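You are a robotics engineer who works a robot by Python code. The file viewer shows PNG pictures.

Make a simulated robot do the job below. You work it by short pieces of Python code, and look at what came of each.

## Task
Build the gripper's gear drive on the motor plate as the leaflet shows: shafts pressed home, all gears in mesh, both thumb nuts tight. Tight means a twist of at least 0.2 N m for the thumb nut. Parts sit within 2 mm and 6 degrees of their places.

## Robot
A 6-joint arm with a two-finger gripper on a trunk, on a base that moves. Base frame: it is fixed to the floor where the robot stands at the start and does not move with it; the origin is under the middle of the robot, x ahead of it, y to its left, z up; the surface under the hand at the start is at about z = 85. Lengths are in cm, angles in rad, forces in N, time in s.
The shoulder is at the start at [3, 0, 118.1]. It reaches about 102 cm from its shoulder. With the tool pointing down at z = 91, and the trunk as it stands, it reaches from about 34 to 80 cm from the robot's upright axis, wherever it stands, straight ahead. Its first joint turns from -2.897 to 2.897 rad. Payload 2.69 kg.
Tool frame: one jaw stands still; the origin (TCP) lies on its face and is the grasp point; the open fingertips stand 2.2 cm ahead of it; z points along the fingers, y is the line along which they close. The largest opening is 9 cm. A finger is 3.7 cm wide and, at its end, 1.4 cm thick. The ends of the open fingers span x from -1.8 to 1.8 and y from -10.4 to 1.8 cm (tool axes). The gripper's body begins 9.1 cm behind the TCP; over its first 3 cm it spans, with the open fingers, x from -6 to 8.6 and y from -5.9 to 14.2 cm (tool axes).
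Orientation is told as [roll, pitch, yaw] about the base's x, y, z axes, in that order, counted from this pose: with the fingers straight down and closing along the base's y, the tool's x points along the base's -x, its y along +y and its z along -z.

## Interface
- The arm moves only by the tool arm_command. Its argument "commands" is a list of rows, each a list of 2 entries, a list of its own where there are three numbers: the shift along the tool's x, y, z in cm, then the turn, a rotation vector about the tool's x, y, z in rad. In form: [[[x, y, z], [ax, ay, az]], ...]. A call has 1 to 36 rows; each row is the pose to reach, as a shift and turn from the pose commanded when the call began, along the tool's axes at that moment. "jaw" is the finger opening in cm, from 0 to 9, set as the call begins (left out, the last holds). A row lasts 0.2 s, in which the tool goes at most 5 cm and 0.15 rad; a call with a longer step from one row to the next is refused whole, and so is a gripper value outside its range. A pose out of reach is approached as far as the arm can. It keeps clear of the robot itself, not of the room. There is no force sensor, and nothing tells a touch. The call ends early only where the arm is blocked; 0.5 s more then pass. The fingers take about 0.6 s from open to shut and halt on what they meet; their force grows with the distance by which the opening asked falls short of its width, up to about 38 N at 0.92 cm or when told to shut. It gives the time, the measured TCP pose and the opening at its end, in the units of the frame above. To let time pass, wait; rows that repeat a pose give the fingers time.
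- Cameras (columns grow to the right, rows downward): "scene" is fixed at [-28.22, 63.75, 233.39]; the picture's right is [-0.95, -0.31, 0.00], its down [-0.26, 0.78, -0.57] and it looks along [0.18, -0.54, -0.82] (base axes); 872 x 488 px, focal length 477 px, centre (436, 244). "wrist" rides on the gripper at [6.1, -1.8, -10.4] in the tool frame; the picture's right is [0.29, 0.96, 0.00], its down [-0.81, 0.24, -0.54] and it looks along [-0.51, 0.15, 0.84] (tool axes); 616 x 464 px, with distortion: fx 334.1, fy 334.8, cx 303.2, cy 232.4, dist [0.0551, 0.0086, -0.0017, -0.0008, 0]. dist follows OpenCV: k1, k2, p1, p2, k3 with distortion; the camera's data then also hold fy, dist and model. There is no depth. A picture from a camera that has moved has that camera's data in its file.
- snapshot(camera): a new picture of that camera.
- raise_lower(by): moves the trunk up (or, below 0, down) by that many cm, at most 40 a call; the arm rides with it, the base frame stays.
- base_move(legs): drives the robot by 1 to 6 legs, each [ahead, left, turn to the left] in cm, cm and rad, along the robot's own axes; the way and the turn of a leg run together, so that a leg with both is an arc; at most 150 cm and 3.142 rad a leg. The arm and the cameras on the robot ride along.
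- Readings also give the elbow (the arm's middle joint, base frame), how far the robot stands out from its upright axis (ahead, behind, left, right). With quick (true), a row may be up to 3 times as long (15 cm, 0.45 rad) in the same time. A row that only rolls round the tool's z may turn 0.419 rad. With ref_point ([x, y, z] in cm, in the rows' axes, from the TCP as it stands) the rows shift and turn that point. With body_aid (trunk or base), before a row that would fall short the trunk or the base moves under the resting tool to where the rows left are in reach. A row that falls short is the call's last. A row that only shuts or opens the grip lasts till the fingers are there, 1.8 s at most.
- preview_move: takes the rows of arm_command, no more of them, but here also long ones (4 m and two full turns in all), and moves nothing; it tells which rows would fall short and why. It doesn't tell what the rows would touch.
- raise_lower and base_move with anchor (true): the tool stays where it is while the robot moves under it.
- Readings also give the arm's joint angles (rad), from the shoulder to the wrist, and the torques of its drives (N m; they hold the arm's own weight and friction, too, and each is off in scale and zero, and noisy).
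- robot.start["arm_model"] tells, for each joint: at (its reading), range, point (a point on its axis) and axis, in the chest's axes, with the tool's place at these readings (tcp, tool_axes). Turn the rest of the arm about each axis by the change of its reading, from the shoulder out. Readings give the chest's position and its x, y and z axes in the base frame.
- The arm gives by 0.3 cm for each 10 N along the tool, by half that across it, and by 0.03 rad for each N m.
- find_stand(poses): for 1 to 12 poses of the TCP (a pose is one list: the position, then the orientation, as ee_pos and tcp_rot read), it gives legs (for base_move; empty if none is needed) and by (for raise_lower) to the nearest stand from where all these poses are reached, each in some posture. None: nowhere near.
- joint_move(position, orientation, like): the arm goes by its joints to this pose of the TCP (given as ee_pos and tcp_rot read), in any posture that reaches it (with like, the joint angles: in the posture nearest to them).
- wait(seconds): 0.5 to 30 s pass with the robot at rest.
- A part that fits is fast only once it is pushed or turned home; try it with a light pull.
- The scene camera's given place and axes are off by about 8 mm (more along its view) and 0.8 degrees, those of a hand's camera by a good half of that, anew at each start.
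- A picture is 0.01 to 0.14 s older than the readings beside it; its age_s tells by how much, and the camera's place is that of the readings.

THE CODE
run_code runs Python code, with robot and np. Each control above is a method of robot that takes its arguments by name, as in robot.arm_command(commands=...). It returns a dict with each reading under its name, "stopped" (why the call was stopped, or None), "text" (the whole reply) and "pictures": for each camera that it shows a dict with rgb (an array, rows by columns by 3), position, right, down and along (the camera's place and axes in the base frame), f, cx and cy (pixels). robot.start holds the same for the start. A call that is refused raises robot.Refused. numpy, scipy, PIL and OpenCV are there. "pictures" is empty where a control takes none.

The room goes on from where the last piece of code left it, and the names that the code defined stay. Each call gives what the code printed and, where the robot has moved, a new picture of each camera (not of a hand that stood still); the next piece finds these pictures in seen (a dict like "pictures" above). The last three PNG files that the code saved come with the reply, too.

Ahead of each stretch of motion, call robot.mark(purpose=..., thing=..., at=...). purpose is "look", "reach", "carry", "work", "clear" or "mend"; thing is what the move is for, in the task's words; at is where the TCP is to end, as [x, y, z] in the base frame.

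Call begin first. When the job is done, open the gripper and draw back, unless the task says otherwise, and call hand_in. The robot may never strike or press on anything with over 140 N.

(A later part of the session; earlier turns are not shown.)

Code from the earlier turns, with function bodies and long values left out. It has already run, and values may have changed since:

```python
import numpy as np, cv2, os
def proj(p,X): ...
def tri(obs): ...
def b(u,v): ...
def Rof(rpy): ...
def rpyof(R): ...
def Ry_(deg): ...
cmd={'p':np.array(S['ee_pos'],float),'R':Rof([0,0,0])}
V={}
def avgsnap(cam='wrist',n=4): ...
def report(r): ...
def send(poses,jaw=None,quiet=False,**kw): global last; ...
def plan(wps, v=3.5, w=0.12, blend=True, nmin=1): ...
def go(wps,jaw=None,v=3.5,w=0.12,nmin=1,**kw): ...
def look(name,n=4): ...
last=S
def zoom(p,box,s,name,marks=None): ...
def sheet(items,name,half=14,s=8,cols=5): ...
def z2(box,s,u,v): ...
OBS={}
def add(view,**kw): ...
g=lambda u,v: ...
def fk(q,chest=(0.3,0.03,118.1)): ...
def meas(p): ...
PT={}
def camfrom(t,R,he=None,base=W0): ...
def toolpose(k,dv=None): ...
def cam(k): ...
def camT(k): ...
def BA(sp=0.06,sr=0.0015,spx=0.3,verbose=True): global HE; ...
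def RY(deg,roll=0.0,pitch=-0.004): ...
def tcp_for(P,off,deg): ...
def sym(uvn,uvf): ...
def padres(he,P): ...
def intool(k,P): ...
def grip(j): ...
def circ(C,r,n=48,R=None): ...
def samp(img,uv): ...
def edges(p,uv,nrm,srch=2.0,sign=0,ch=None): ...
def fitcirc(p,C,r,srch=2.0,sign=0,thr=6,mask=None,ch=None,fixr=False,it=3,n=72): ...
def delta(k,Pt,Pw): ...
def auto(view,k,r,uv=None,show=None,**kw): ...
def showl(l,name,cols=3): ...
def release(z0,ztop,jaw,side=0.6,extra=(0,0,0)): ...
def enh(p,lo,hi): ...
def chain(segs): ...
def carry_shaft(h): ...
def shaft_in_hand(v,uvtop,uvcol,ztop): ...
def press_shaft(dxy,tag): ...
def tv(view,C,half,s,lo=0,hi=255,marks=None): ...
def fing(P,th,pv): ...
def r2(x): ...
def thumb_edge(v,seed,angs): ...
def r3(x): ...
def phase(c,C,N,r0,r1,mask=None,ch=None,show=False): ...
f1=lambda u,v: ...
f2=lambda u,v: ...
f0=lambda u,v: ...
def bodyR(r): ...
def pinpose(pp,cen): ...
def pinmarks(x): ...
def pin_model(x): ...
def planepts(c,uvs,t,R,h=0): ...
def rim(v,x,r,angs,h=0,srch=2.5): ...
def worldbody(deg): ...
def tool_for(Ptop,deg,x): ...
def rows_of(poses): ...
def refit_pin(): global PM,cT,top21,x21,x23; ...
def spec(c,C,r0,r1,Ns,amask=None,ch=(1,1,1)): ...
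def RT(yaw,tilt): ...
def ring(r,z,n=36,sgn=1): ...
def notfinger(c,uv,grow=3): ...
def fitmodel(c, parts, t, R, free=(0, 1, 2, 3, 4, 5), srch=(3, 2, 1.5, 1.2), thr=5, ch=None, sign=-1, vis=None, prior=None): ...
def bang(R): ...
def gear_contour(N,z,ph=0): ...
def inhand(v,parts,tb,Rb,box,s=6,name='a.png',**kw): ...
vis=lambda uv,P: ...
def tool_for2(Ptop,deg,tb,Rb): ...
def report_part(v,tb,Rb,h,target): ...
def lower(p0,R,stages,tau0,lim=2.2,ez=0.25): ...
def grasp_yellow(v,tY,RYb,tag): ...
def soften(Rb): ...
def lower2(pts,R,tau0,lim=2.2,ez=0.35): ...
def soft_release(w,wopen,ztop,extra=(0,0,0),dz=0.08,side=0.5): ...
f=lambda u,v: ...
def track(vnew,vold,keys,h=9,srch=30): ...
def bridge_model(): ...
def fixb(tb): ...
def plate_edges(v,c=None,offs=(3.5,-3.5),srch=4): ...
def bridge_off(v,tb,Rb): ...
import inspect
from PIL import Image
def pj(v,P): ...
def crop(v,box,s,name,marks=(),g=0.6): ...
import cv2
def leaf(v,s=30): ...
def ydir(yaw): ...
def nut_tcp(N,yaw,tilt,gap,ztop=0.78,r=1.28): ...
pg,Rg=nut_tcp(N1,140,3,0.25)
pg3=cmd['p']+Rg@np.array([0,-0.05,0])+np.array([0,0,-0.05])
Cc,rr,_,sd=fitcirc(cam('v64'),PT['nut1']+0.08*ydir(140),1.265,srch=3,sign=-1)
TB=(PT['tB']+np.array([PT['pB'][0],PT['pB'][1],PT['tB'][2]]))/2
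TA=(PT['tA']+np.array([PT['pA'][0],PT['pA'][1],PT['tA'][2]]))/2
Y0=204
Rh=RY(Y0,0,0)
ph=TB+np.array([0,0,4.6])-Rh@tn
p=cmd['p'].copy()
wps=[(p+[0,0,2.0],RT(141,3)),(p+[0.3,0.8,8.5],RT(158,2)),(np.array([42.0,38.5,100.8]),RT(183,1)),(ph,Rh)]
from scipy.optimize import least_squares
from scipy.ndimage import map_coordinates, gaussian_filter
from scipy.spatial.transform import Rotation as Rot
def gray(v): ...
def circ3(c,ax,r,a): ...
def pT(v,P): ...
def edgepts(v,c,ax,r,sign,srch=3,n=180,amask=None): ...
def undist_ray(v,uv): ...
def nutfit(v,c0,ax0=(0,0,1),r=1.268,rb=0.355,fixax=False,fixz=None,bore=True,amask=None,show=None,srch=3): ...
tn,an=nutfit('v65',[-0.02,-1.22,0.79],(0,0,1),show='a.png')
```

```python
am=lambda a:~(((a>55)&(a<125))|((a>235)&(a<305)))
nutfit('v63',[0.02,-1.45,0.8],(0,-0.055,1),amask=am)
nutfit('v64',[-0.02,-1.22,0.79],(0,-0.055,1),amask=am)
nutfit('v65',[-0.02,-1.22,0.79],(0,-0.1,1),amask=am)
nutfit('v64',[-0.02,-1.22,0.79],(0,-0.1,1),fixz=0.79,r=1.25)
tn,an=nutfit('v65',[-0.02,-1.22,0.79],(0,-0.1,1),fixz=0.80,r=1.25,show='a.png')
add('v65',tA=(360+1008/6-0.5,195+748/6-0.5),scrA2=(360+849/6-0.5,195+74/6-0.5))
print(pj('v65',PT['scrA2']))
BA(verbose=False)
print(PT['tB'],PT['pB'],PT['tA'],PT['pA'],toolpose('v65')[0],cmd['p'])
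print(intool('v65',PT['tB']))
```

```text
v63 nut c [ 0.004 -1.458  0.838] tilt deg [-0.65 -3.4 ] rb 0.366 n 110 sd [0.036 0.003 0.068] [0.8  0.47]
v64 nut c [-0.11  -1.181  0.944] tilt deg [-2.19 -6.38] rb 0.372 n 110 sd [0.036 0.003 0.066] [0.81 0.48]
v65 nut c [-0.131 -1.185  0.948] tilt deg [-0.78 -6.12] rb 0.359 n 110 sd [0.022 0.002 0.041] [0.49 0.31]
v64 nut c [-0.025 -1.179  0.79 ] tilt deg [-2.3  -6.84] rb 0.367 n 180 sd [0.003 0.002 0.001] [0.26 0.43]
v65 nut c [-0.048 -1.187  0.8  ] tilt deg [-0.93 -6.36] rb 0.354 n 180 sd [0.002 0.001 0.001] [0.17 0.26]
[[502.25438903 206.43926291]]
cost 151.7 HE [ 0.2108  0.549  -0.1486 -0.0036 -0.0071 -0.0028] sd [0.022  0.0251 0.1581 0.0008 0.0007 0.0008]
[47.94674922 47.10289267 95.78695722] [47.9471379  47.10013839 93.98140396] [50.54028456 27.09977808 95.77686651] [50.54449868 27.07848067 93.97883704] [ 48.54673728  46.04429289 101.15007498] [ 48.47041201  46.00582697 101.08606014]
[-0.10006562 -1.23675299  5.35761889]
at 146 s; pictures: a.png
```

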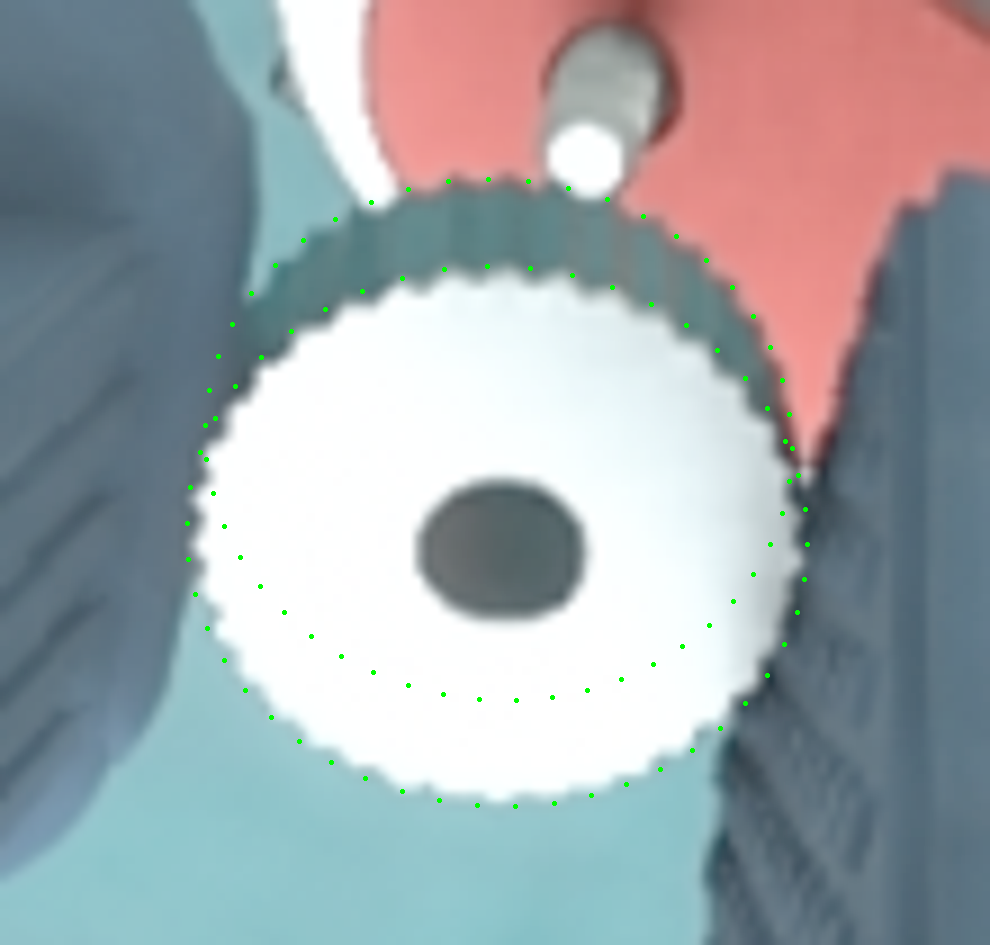

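```python
tn=np.array([-0.09,-1.186,0.87]); an=np.array([-0.014,-0.11,1.]); an/=np.linalg.norm(an)
def Ralign(an):
    v=np.cross(an,[0,0,1.]); s=np.linalg.norm(v)
    return Rot.from_rotvec(v/s*np.arcsin(s)).as_matrix() if s>1e-9 else np.eye(3)
def nutpose(Ptop,yaw,tn,an):
    R=RY(yaw,0,0)@Ralign(an); return np.asarray(Ptop,float)-R@tn,R
SB=np.array([47.947,47.102])
bias=np.array([0.06,0.04,0.06])
p1,R1=nutpose(np.r_[SB,97.55]-bias,Y0,tn,an)
print(p1,R1@an)
go([(p1,R1)],v=1.0,w=0.04,nmin=4)
look('v66')
Image.fromarray(V['v66']['rgb']).resize((1232,928),Image.LANCZOS).save('a.png')
K=['tA','t1','u2','scrA2']
print(pj('v66',np.array([PT[k] for k in K])))
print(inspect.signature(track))
```

```text
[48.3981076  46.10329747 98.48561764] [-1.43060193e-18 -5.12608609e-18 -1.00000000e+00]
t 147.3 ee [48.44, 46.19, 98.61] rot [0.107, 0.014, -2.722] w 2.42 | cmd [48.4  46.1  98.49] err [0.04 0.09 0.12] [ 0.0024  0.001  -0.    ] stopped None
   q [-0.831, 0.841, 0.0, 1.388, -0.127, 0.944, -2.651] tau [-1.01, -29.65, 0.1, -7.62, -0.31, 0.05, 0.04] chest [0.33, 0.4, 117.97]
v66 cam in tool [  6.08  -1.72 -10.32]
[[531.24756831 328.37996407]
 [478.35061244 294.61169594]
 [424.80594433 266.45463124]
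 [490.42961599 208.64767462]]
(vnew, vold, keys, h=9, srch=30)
at 147 s; pictures: scene, wrist, a.png
```

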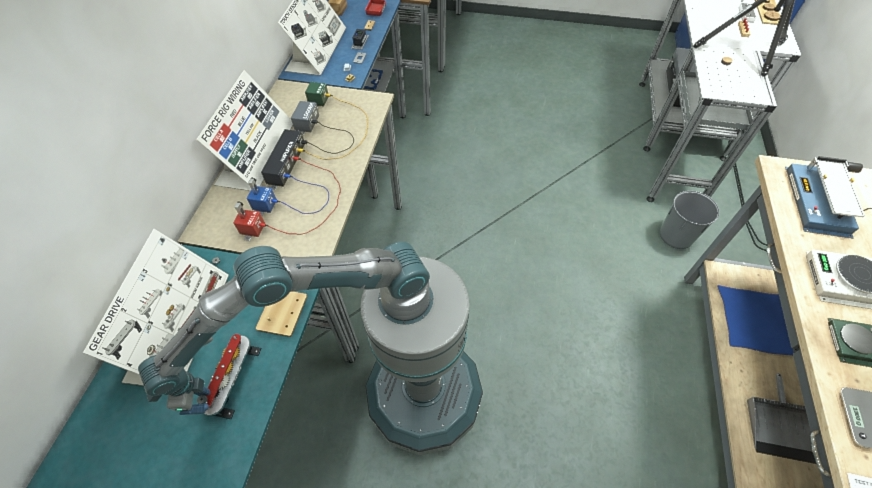

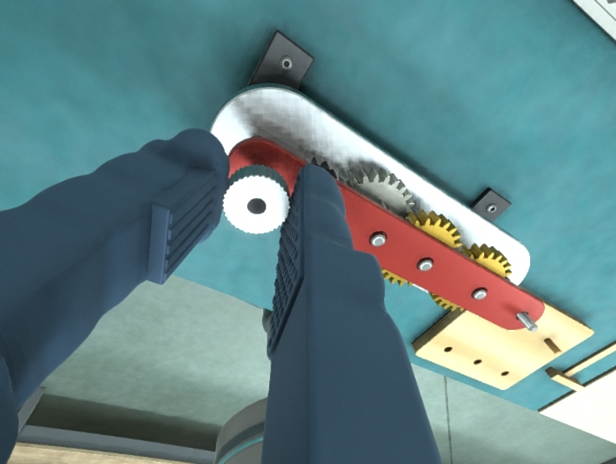

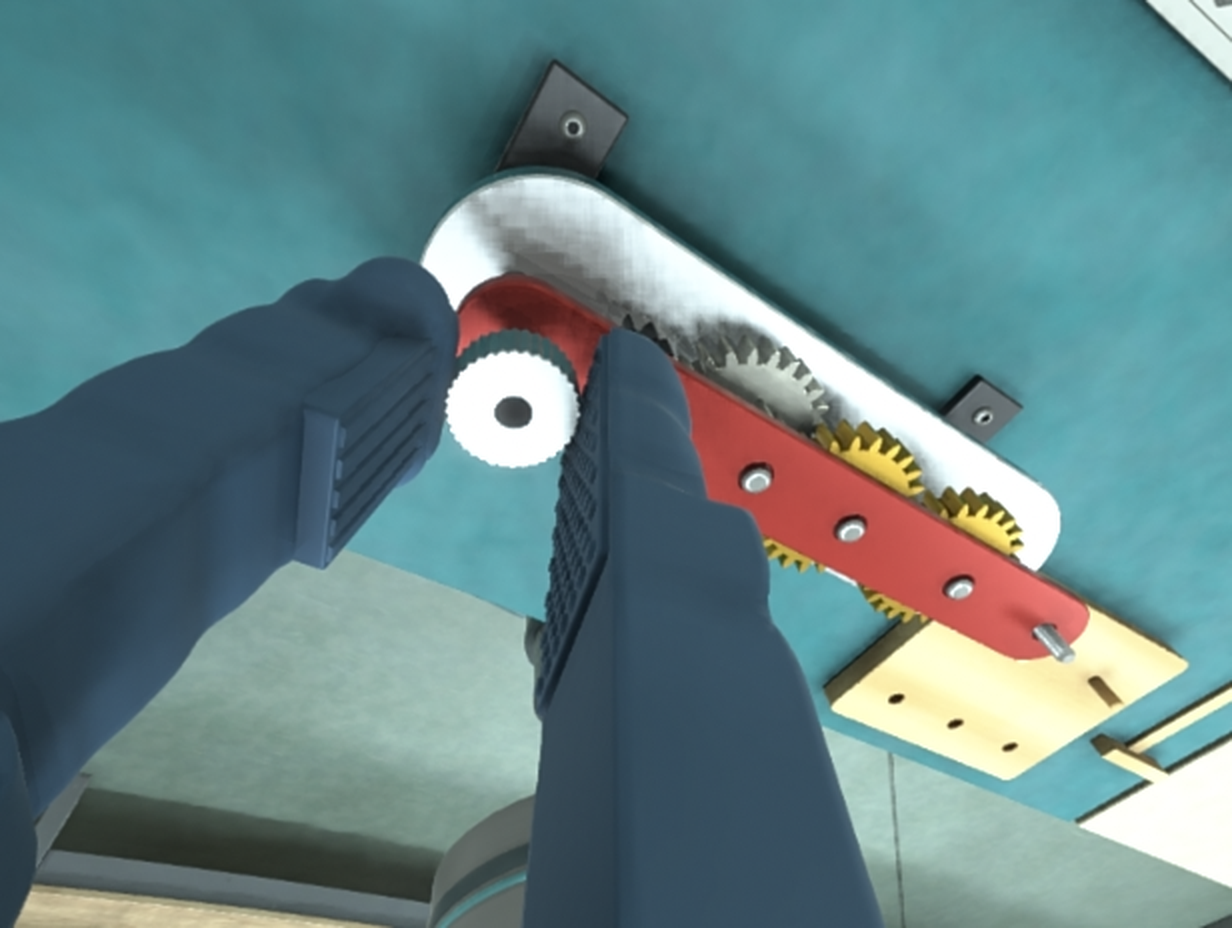

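```python
PT['scrB2']=PT['scrB']+PT['scrA2']-PT['scrA']
for i in '123': PT['w'+i]=np.r_[PT['h'+i][:2],94.88]
def sheetpts(vs,ks,h=12,s=10,name='a.png',g=0.9):
    from PIL import ImageDraw
    W=2*h*s; out=Image.new('RGB',(W*len(ks),W*len(vs)))
    for j,v in enumerate(vs):
        for i,k in enumerate(ks):
            uv=pj(v,PT[k])[0]; x0,y0=int(round(uv[0]))-h,int(round(uv[1]))-h
            im=Image.fromarray(V[v]['rgb']).crop((x0,y0,x0+2*h,y0+2*h)).resize((W,W),Image.BICUBIC)
            im=Image.fromarray((255*(np.asarray(im)/255.)**g).astype(np.uint8)); d=ImageDraw.Draw(im)
            for q,col in ((uv,(0,255,0)),(OBS.get((v,k)),(255,0,255))):
                if q is None: continue
                x=(q[0]+.5-x0)*s;y=(q[1]+.5-y0)*s; d.ellipse([x-2,y-2,x+2,y+2],fill=col)
            d.text((2,2),f'{v} {k} {x0},{y0}',fill=(255,255,0)); out.paste(im,(i*W,j*W))
    out.save(name)
for v in ('v65','v66'):
    for k in ('w1','w2','w3'): auto(v,k,0.29,sign=-1,srch=2.5)
    for k in ('scrA2','scrB2'): auto(v,k,0.27,sign=1,srch=3)
sheetpts(['v65','v66'],['w1','w2','w3','scrA2','scrB2','tA'])
```

```text
v65 w1 r 0.343 n 72 sd 0.024 uv [474.6 282.5] off [-0.02  0.01  0.  ]
v65 w2 r 0.32 n 72 sd 0.012 uv [420.4 249.8] off [-0.02 -0.01  0.  ]
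v65 w3 r 0.306 n 71 sd 0.025 uv [375.1 222.6] off [-0.02 -0.04  0.  ]
v65 scrA2 r 0.149 n 72 sd 0.011 uv [501.5 207.5] off [-0.02 -0.09  0.  ]
v65 scrB2 r 0.166 n 72 sd 0.005 uv [304.8  63. ] off [-0.03 -0.03  0.  ]
v66 w1 r 0.364 n 67 sd 0.032 uv [480.4 294.5] off [ 0.07 -0.06  0.  ]
v66 w2 r 0.327 n 72 sd 0.017 uv [425.5 266. ] off [ 0.03 -0.05  0.  ]
v66 w3 r 0.317 n 72 sd 0.016 uv [378.2 240.9] off [ 0.03 -0.07  0.  ]
v66 scrA2 r 0.149 n 72 sd 0.013 uv [492.3 208.8] off [ 0.09 -0.14  0.  ]
v66 scrB2 r 0.169 n 72 sd 0.005 uv [286.2  63.6] off [0.05 0.02 0.  ]
at 147 s; pictures: a.png
```

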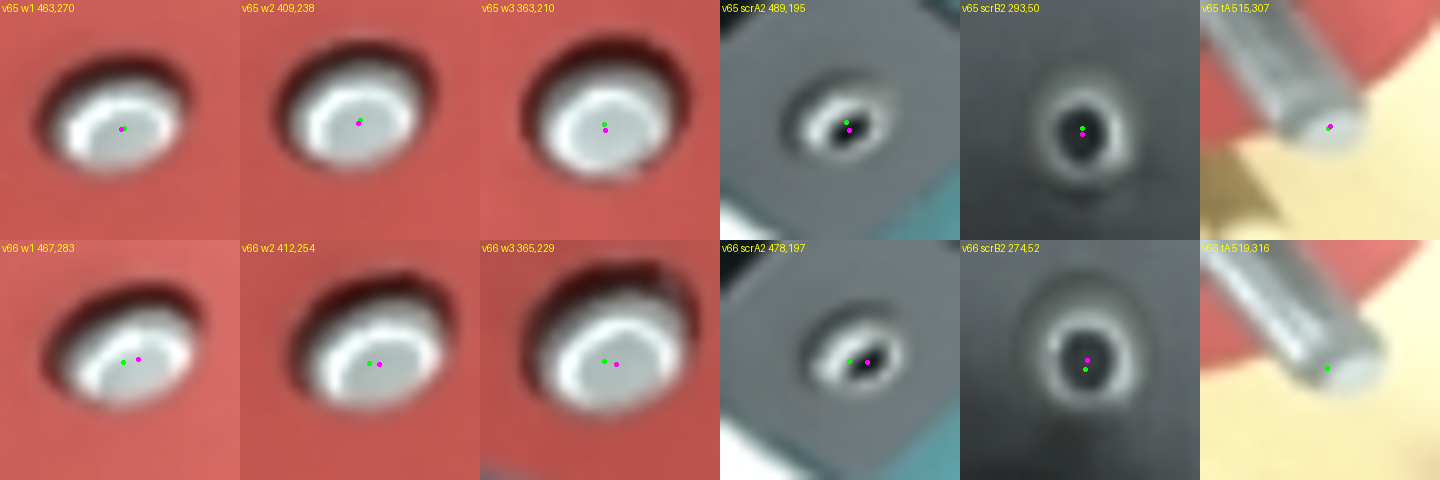

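```python
add('v66',tA=(519+(1348-1200)/10-0.5,316+(372-240)/10-0.5))
add('v65',tA=(515+(1331-1200)/10-0.5,307+131/10-0.5))
BA(verbose=False)
def nutworld(v,tn,an,S=None):
    p,R=toolpose(v); top=p+R@tn; ax=R@an; bot=top+1.43*ax
    print(v,'top',np.round(top,3),'bottom',np.round(bot,3),'axis',np.round(ax,4),'tcp-cmd',np.round(p-V[v]['cmd'][0] if isinstance(V[v]['cmd'],(tuple,list)) else p-V[v]['cmd']['p'],3))
    if S is not None: print('   stud-bottom',np.round(PT[S]-bot,3))
    return top,ax
print(type(V['v66']['cmd']))
nutworld('v66',tn,an,'tB'); print({k:np.round(PT[k],3) for k in('tB','w1','w2','w3','scrA2','scrB2')})
nutfit('v66',tn,an);
```

```text
cost 153.7 HE [ 0.2104  0.5452 -0.1087 -0.0033 -0.007  -0.0026] sd [0.0217 0.0244 0.1547 0.0008 0.0007 0.0008]
<class 'tuple'>
v66 top [47.884 47.107 97.525] bottom [47.882 47.109 96.095] axis [-0.0014  0.002  -1.    ] tcp-cmd [-0.002  0.043  0.032]
   stud-bottom [ 0.075  0.    -0.352]
{'tB': array([47.957, 47.11 , 95.743]), 'w1': array([49.994, 31.486, 94.835]), 'w2': array([49.332, 36.193, 94.769]), 'w3': array([48.857, 39.802, 94.787]), 'scrA2': array([54.354, 27.464, 85.92 ]), 'scrB2': array([51.643, 47.624, 85.075])}
v66 nut c [-0.143 -1.189  0.963] tilt deg [-1.16 -6.16] rb 0.356 n 180 sd [0.01  0.002 0.018] [0.27 0.27]
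at 147 s; pictures: none, as the robot has not moved
```

```python
R1=cmd['R'].copy(); p0=cmd['p']+np.array([0.065,0.01,0])
tau0=-29.3
send([(p0+[0,0,-d],R1) for d in (0.15,0.3,0.45,0.6)])
d=0.6
while d<1.15:
    tau=last['joint torques'][1]; ez=last['ee_pos'][2]-cmd['p'][2]
    if tau>tau0+2.2 or ez>0.3: break
    d+=0.18; send([(p0+[0,0,-d],R1)])
look('v67')
print(d)
nutfit('v67',tn,an,show='b.png');
Image.fromarray(V['v67']['rgb']).resize((1232,928),Image.LANCZOS).save('a.png')
```

```text
t 148.3 ee [48.57, 46.25, 97.98] rot [0.106, 0.012, -2.724] w 2.42 | cmd [48.46 46.11 97.89] err [0.11 0.14 0.09] [ 0.0025  0.0032 -0.002 ] stopped None
   q [-0.831, 0.852, 0.0, 1.382, -0.127, 0.941, -2.653] tau [-0.98, -29.18, 0.13, -7.46, -0.38, 0.03, 0.05] chest [0.33, 0.39, 117.97]
t 148.8 ee [48.54, 46.23, 97.94] rot [0.104, 0.012, -2.724] w 2.42 | cmd [48.46 46.11 97.71] err [0.08 0.12 0.23] [ 0.0043  0.004  -0.002 ] stopped None
   q [-0.829, 0.853, 0.0, 1.381, -0.124, 0.939, -2.655] tau [-0.03, -25.44, 0.07, -7.19, -0.33, -0.36, 0.0] chest [0.3, 0.22, 118.17]
v67 cam in tool [  6.17  -1.76 -10.43]
0.78
v67 nut c [-0.141 -1.188  0.957] tilt deg [-1.29 -6.13] rb 0.356 n 180 sd [0.01  0.002 0.019] [0.27 0.28]
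at 149 s; pictures: scene, wrist, b.png, a.png
```

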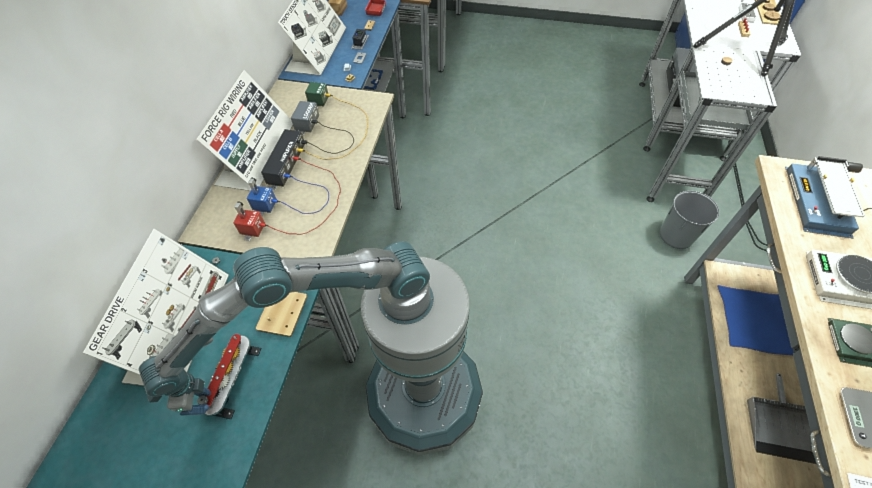

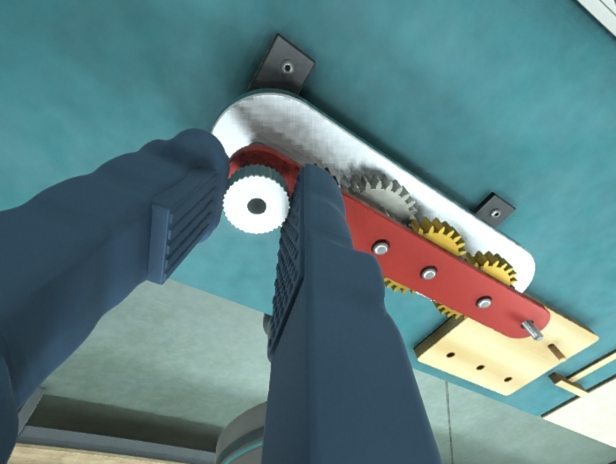

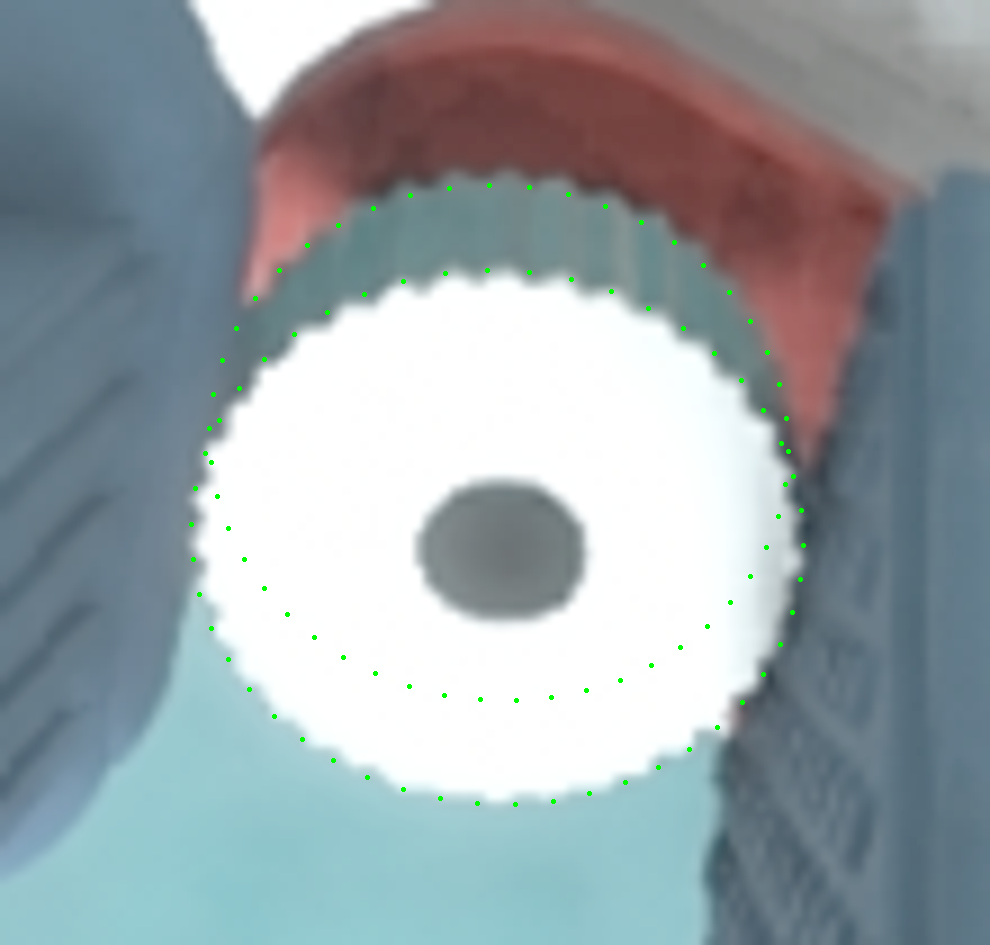

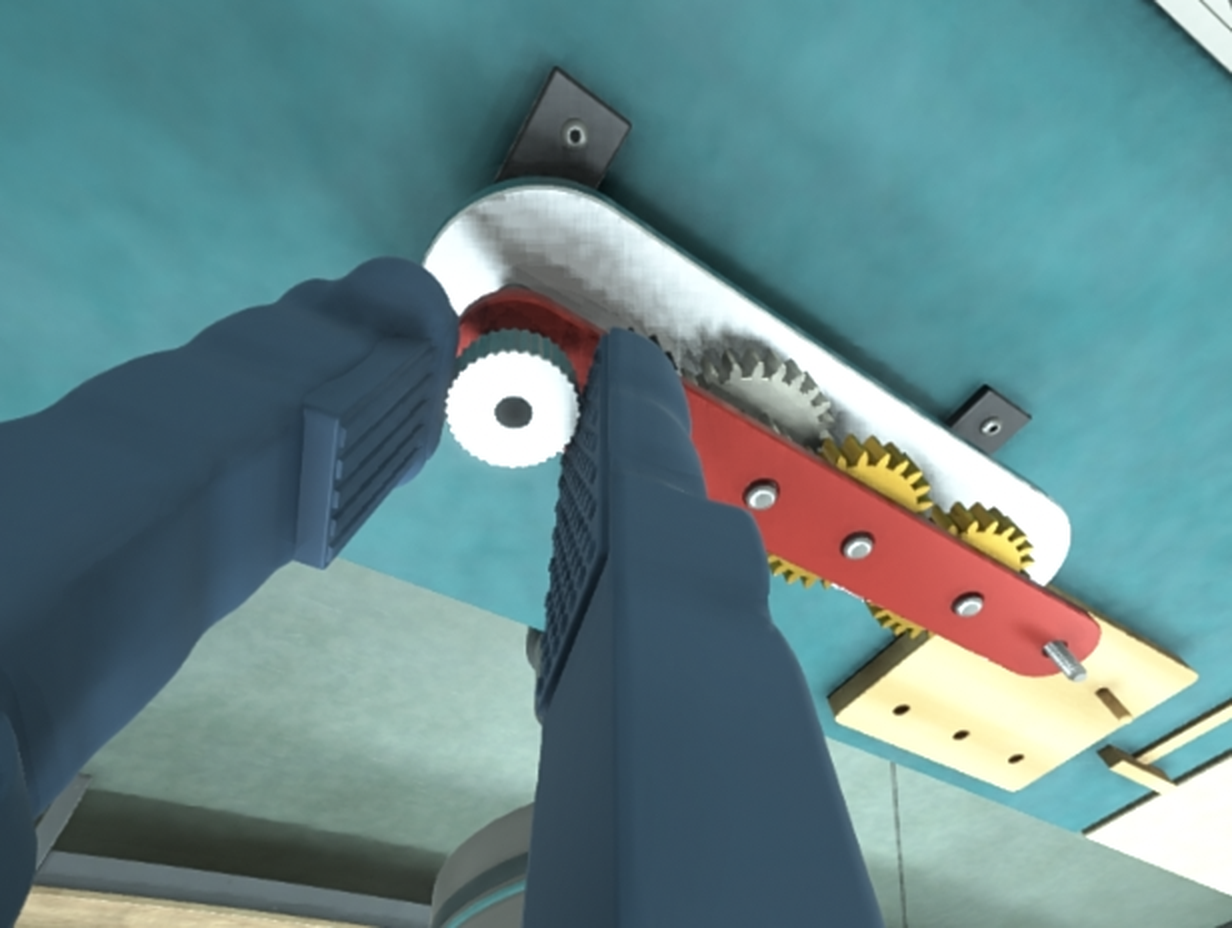

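```python
def marks(v,ks=('w1','w2','w3','scrA2','scrB2')):
    for k in ks:
        try:
            if k[0]=='w': auto(v,k,0.31,sign=-1,srch=2.5)
            else: auto(v,k,0.2,sign=1,srch=3)
        except Exception as e: print(k,e)
marks('v67')
BA(verbose=False)
nutworld('v66',tn,an,'tB');nutworld('v67',tn,an,'tB')
sheetpts(['v66','v67'],['w1','w2','w3','scrA2','scrB2','tA'])
```

```text
v67 w1 r 0.368 n 72 sd 0.024 uv [484.8 303.1] off [0.05 0.02 0.  ]
v67 w2 r 0.33 n 72 sd 0.014 uv [429.  274.6] off [ 0.04 -0.    0.  ]
v67 w3 r 0.321 n 72 sd 0.017 uv [380.7 249.3] off [0.05 0.01 0.  ]
v67 scrA2 r 0.141 n 72 sd 0.012 uv [496.2 213.9] off [ 0.02 -0.02  0.  ]
v67 scrB2 r 0.17 n 72 sd 0.005 uv [287.2  67.6] off [ 0.05 -0.    0.  ]
cost 154.3 HE [ 0.2088  0.5415 -0.0936 -0.0033 -0.007  -0.0026] sd [0.0215 0.0238 0.1517 0.0007 0.0007 0.0008]
v66 top [47.893 47.111 97.523] bottom [47.891 47.113 96.093] axis [-0.0013  0.0018 -1.    ] tcp-cmd [0.008 0.047 0.03 ]
   stud-bottom [ 0.07  -0.003 -0.366]
v67 top [48.03  47.191 96.977] bottom [48.023 47.197 95.547] axis [-0.0046  0.0043 -1.    ] tcp-cmd [0.082 0.114 0.26 ]
   stud-bottom [-0.062 -0.086  0.18 ]
at 149 s; pictures: a.png
```

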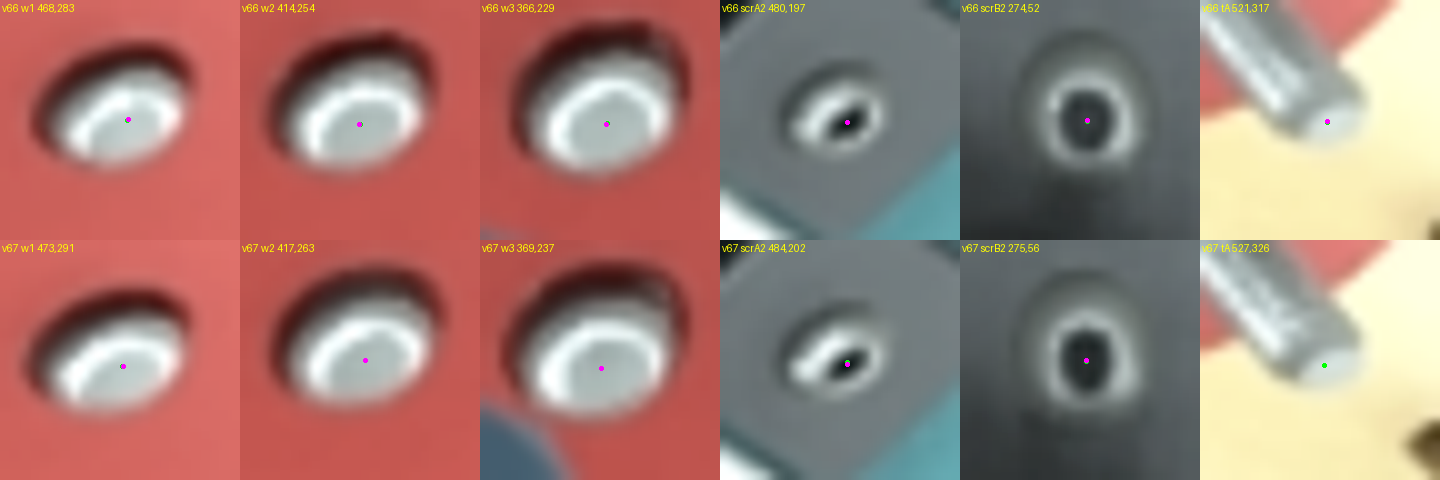

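```python
top0=cmd['p']+cmd['R']@tn; print(top0)
ctr=np.array([47.955,47.108])-np.array([0.03,0.04])
n=36; dY=302.
poses=[]
for i in range(1,n+1):
    f=i/n; g=min(1,i/4)
    xy=top0[:2]*(1-g)+ctr*g
    poses.append(nutpose(np.r_[xy,top0[2]+0.02*g-0.12*f],Y0-dY*f,tn,an))
pv=robot.preview_move(commands=rows_of(poses)); print(pv['text'][:400])
robot.mark(purpose='work',thing='thumb nut',at=[float(x) for x in poses[-1][0]])
send(poses)
look('v68')
nutfit('v68',tn,an,show='b.png');
Image.fromarray(V['v68']['rgb']).resize((1232,928),Image.LANCZOS).save('a.png')
```

```text
[47.952 47.072 96.71 ]
would fall short: row 22, 23, 24, 25, 26, 27, 28, 29, 30, 31, 32, 33, 34, 35, 36 (row 22: joint 6 at its end (1 is at the shoulder); short by 0.1 cm and 2.653 rad; another posture of the arm reaches the last pose; with body_aid the robot looks for a place from which the rows are in reach)
t 156.4 ee [48.85, 47.06, 97.61] rot [0.112, 0.013, -1.709] w 2.42 | cmd [49.01 46.99 97.61] err [-0.16  0.07  0.  ] [-0.0012 -0.0023  0.0006] stopped None
   q [-0.827, 0.824, 0.0, 1.45, -0.12, 0.796, 2.618] tau [-1.77, -28.72, 0.1, -8.38, 0.13, -0.22, -0.06] chest [0.36, 0.34, 118.09]
v68 cam in tool [  6.2   -1.57 -10.43]
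v68 nut c [-0.187 -1.19   1.072] tilt deg [-2.59 -6.66] rb 0.359 n 155 sd [0.024 0.003 0.043] [0.59 0.61]
at 156 s; pictures: scene, wrist, b.png, a.png
```

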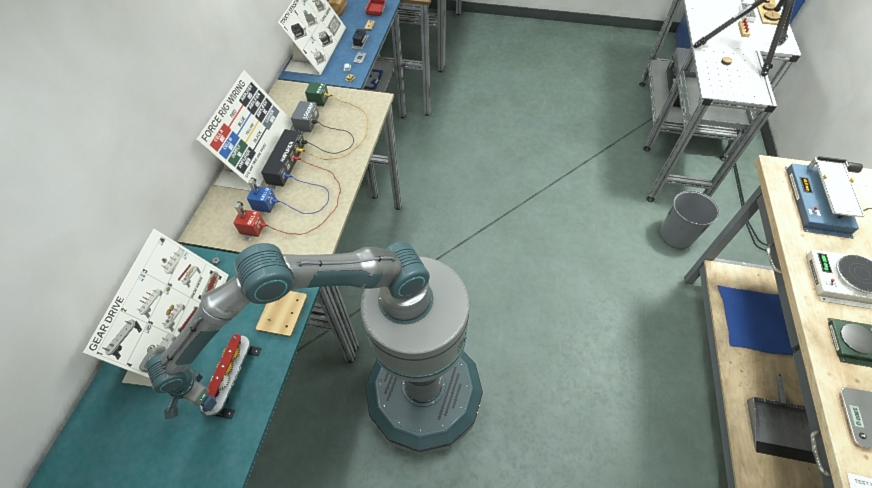

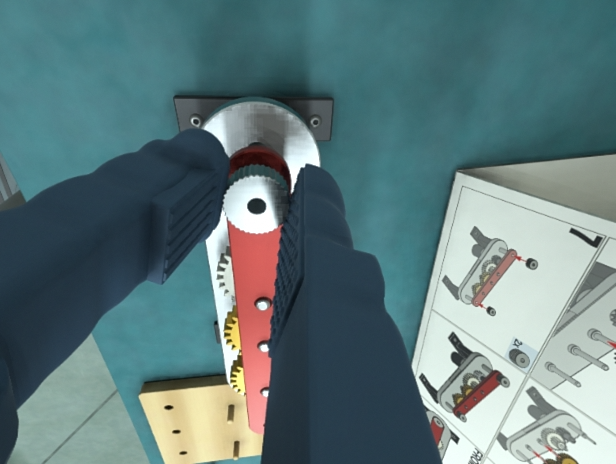

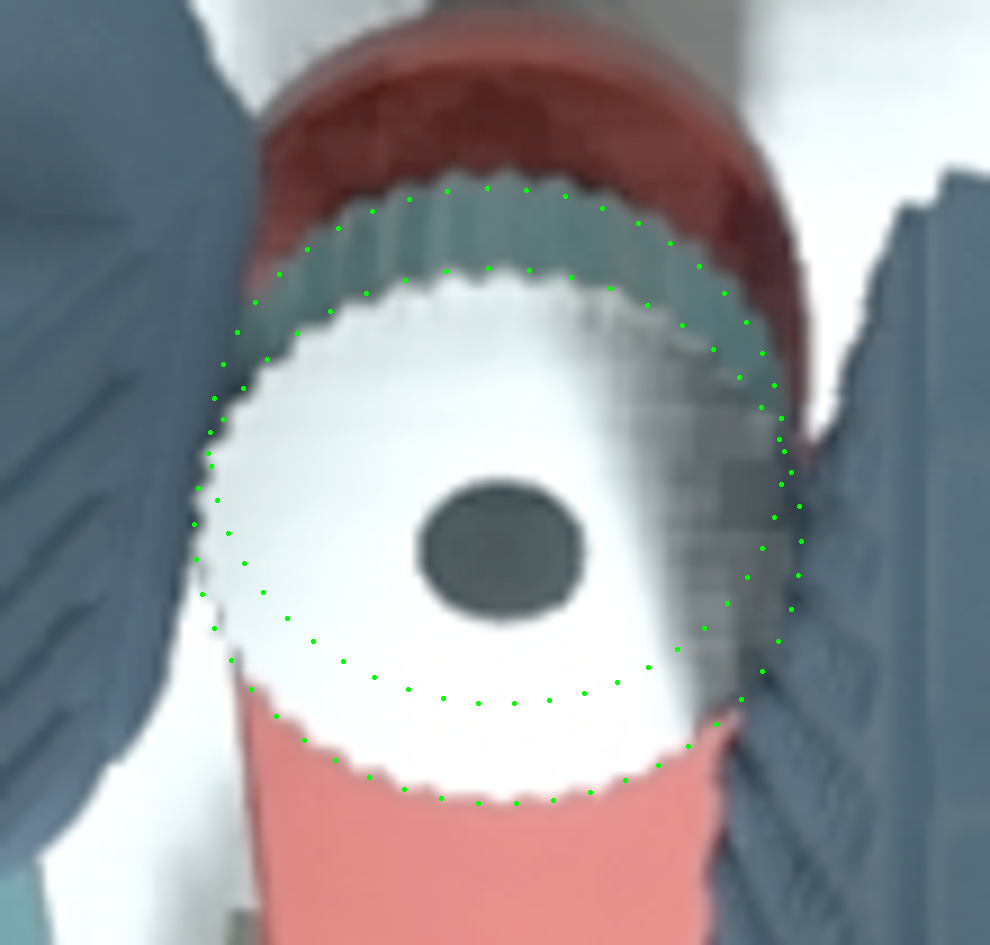

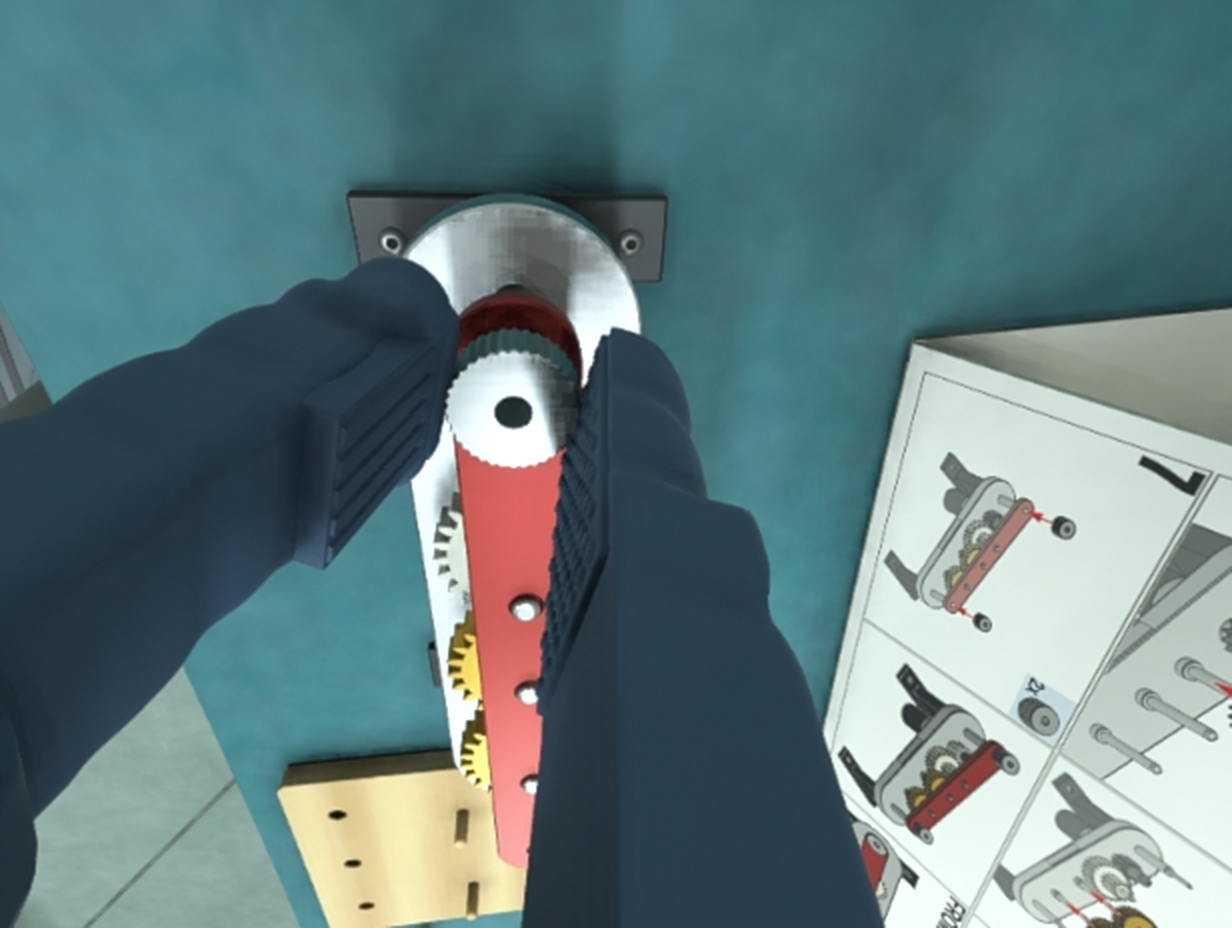

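```python
marks('v68',('w3','scrB2'))
print(pj('v68',np.array([PT['scrB'],PT['scrB']-[0,0,0.84]])))
BA(verbose=False)
nutworld('v68',tn,an,'tB')
sheetpts(['v67','v68'],['w2','w3','scrB','scrB2'],h=15)
print(PT['scrB2'],PT['scrB'])
```

```text
v68 w3 r 0.303 n 70 sd 0.028 uv [261.8 305.5] off [-0.09  0.05  0.  ]
v68 scrB2 r 0.168 n 72 sd 0.005 uv [315.1 121.9] off [ 0.17 -0.11  0.  ]
[[196.48327755 122.57497545]
 [198.36585471 118.76809888]]
cost 155.8 HE [ 0.2078  0.5457 -0.1065 -0.0033 -0.007  -0.0026] sd [0.0215 0.0233 0.1497 0.0007 0.0007 0.0008]
v68 top [47.917 47.157 96.655] bottom [47.92  47.154 95.225] axis [ 0.0023 -0.0025 -1.    ] tcp-cmd [-0.01   0.093  0.048]
   stud-bottom [ 0.036 -0.043  0.514]
[51.70268308 47.70660303 85.7806246 ] [44.17462018 46.71873105 85.91776693]
at 156 s; pictures: a.png
```

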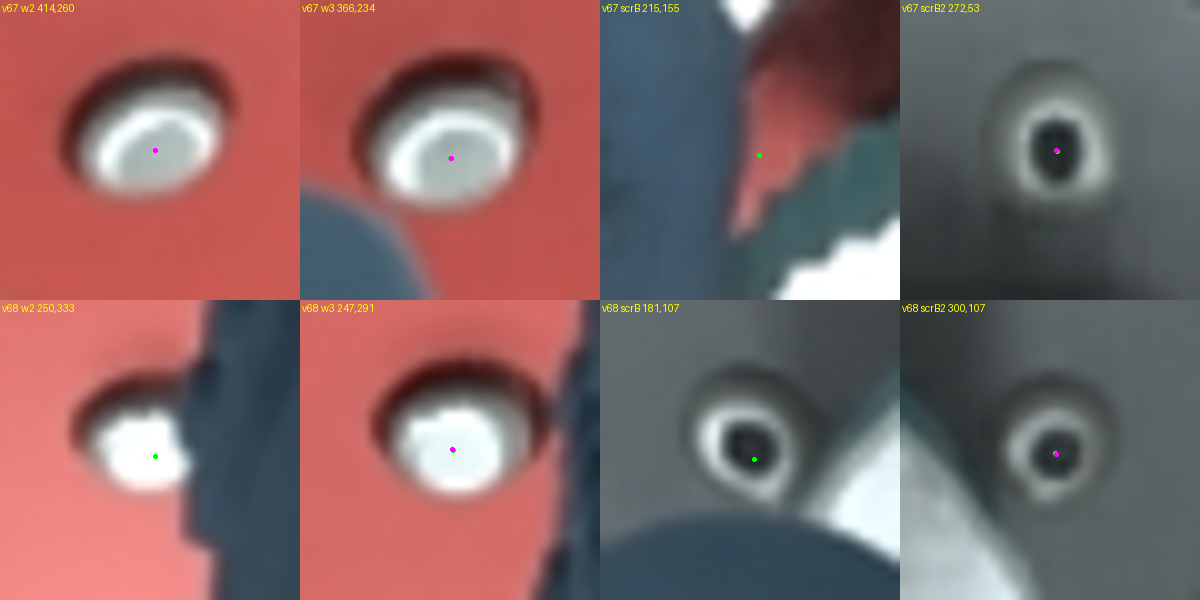

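```python
def rows_ref(poses,ref):
    p0,R0=cmd['p'],cmd['R']; ref=np.asarray(ref,float); rows=[]; prev=np.zeros(3)
    for p,R in poses:
        s=R0.T@((p+R@ref)-(p0+R0@ref)); rv=Rot.from_matrix(R0.T@R).as_rotvec(); n=np.linalg.norm(rv)
        if n>1e-6:
            c=[rv*(1+2*np.pi*k/n) for k in(-1,0,1)]; rv=min(c,key=lambda x:np.linalg.norm(x-prev))
        prev=rv; rows.append([[round(float(x),4) for x in s],[round(float(x),5) for x in rv]])
    return rows
def send_ref(poses,ref,jaw=None,**kw):
    global last
    a=dict(commands=rows_ref(poses,ref),ref_point=[float(x) for x in ref],**kw)
    if jaw is not None: a['jaw']=jaw
    r=robot.arm_command(**a); last=r
    cmd['p'],cmd['R']=np.array(poses[-1][0],float),np.array(poses[-1][1],float)
    print('t',r['time_s'],'ee',r['ee_pos'],'rot',r['tcp_rot'],'w',r['gripper_width'],'| cmd',np.round(cmd['p'],2),'err',np.round(np.array(r['ee_pos'])-cmd['p'],2),'stopped',r['stopped'])
    print('   q',r['joint angles'],'tau',r['joint torques'])
    return r
UP=np.array([0,0,1.])
def ease(total,step):
    n=int(np.ceil(abs(total)/step))+1
    w=np.ones(n); w[0]=w[-1]=0.5; return np.cumsum(w)/w.sum()
Ye=Y0-dY; Ys=205.
ztop=96.60
ctr=np.array([47.955,47.108])-np.array([0.0,0.05])
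refo=np.array([0,-1.62,0.76])
pA_,RA_=cmd['p'].copy(),cmd['R'].copy()
pB_,RB_=nutpose(np.r_[ctr,ztop-0.04],Ye,refo,UP)
poses=[(pA_,RA_),(pA_,RA_)]
from scipy.spatial.transform import Slerp
sl=Slerp([0,1],Rot.from_matrix([RA_,RB_]))
poses+=[(pA_+(pB_-pA_)*f,sl(f).as_matrix()) for f in (0.5,1)]
poses+=[nutpose(np.r_[ctr,ztop-0.04],Ye+(Ys-Ye)*f,refo,UP) for f in ease(Ys-Ye,21)]
print(pA_,pB_,len(poses))
pv=robot.preview_move(commands=rows_ref(poses,refo),ref_point=refo.tolist()); print(pv['text'][:300])
```

```text
[49.00887161 46.99340889 97.60561764] [49.55923427 46.83253958 97.32      ] 20
every row is in reach
at 156 s; pictures: scene, wrist
```

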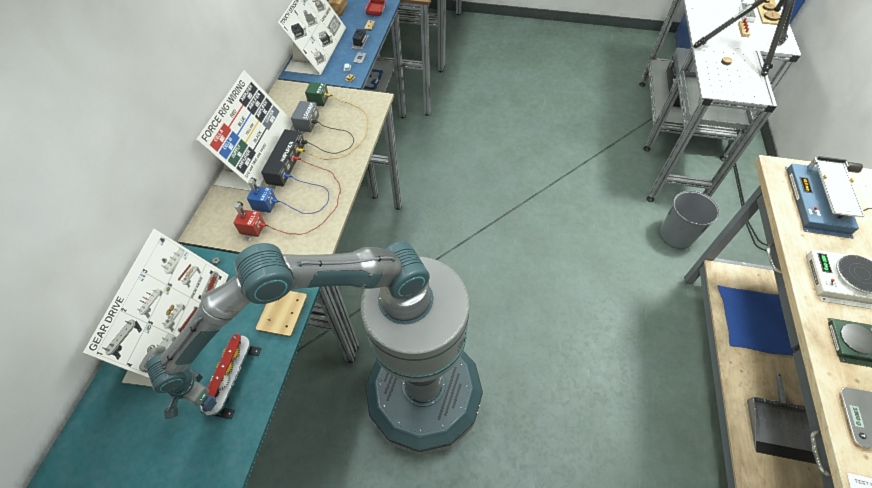

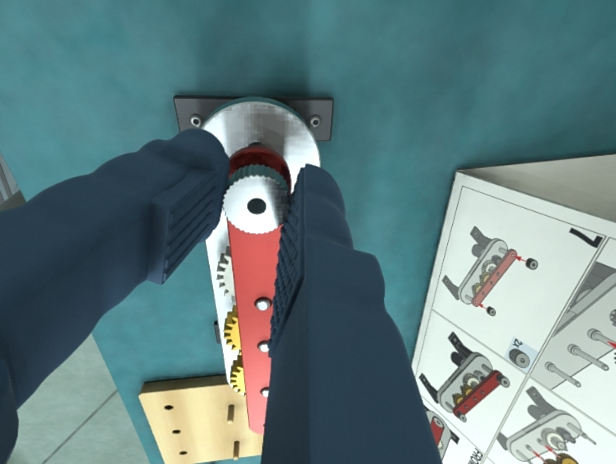

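```python
robot.mark(purpose='reach',thing='thumb nut',at=[float(x) for x in poses[-1][0]])
try:
    send_ref(poses,refo,jaw=3.4)
    look('v69')
    nutfit('v69',refo,UP,show='b.png');
    marks('v69'); BA(verbose=False)
    Image.fromarray(V['v69']['rgb']).resize((1232,928),Image.LANCZOS).save('a.png')
except robot.Refused as e: print('refused',e)
```

```text
refused row 5 steps farther than a row can; nothing moved
at 156 s; pictures: scene, wrist
```

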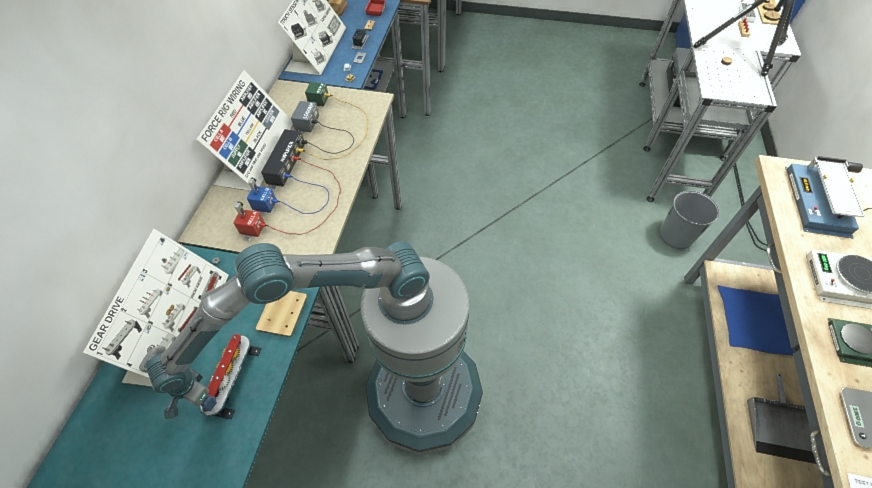

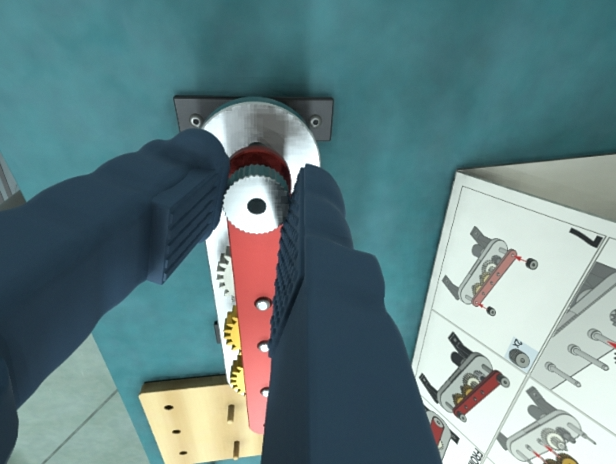

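```python
poses=[(pA_,RA_),(pA_,RA_)]
poses+=[(pA_+(pB_-pA_)*f,sl(f).as_matrix()) for f in (0.5,1)]
poses+=[nutpose(np.r_[ctr,ztop-0.04],Ye+(Ys-Ye)*f,refo,UP) for f in ease(Ys-Ye,15)]
poses+=[poses[-1]]
try:
    send_ref(poses,refo,jaw=3.4,quick=True)
    look('v69')
    nutfit('v69',refo,UP,show='b.png');
    marks('v69'); BA(verbose=False)
    Image.fromarray(V['v69']['rgb']).resize((1232,928),Image.LANCZOS).save('a.png')
except robot.Refused as e: print('refused',e)
```

```text
t 162.3 ee [48.72, 45.75, 97.35] rot [0.003, -0.009, -2.703] w 3.33 | cmd [48.64 45.59 97.32] err [0.08 0.16 0.03] stopped None
   q [-0.785, 0.843, 0.0, 1.415, 0.0, 0.887, -2.793] tau [-1.43, -29.27, 0.25, -7.31, -0.19, 0.02, 0.04]
v69 cam in tool [  6.07  -1.77 -10.45]
v69 nut c [-0.204 -1.579  1.14 ] tilt deg [-0.72 -0.21] rb 0.351 n 179 sd [0.01  0.002 0.019] [0.27 0.27]
v69 w1 r 0.349 n 72 sd 0.029 uv [496.  330.9] off [-0.07 -0.17  0.  ]
v69 w2 r 0.337 n 72 sd 0.016 uv [434.2 294.3] off [-0.04 -0.12  0.  ]
v69 w3 r 0.31 n 52 sd 0.028 uv [383.  262.8] off [ 0.02 -0.11  0.  ]
v69 scrA2 r 0.145 n 72 sd 0.01 uv [520.3 234.3] off [-0.04 -0.14  0.  ]
v69 scrB2 r 0.178 n 72 sd 0.005 uv [301.1  69.7] off [-0.04 -0.05  0.  ]
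cost 161.6 HE [ 0.2116  0.5438 -0.1019 -0.0033 -0.007  -0.0026] sd [0.0214 0.0223 0.1423 0.0007 0.0007 0.0008]
at 162 s; pictures: scene, wrist, b.png, a.png
```

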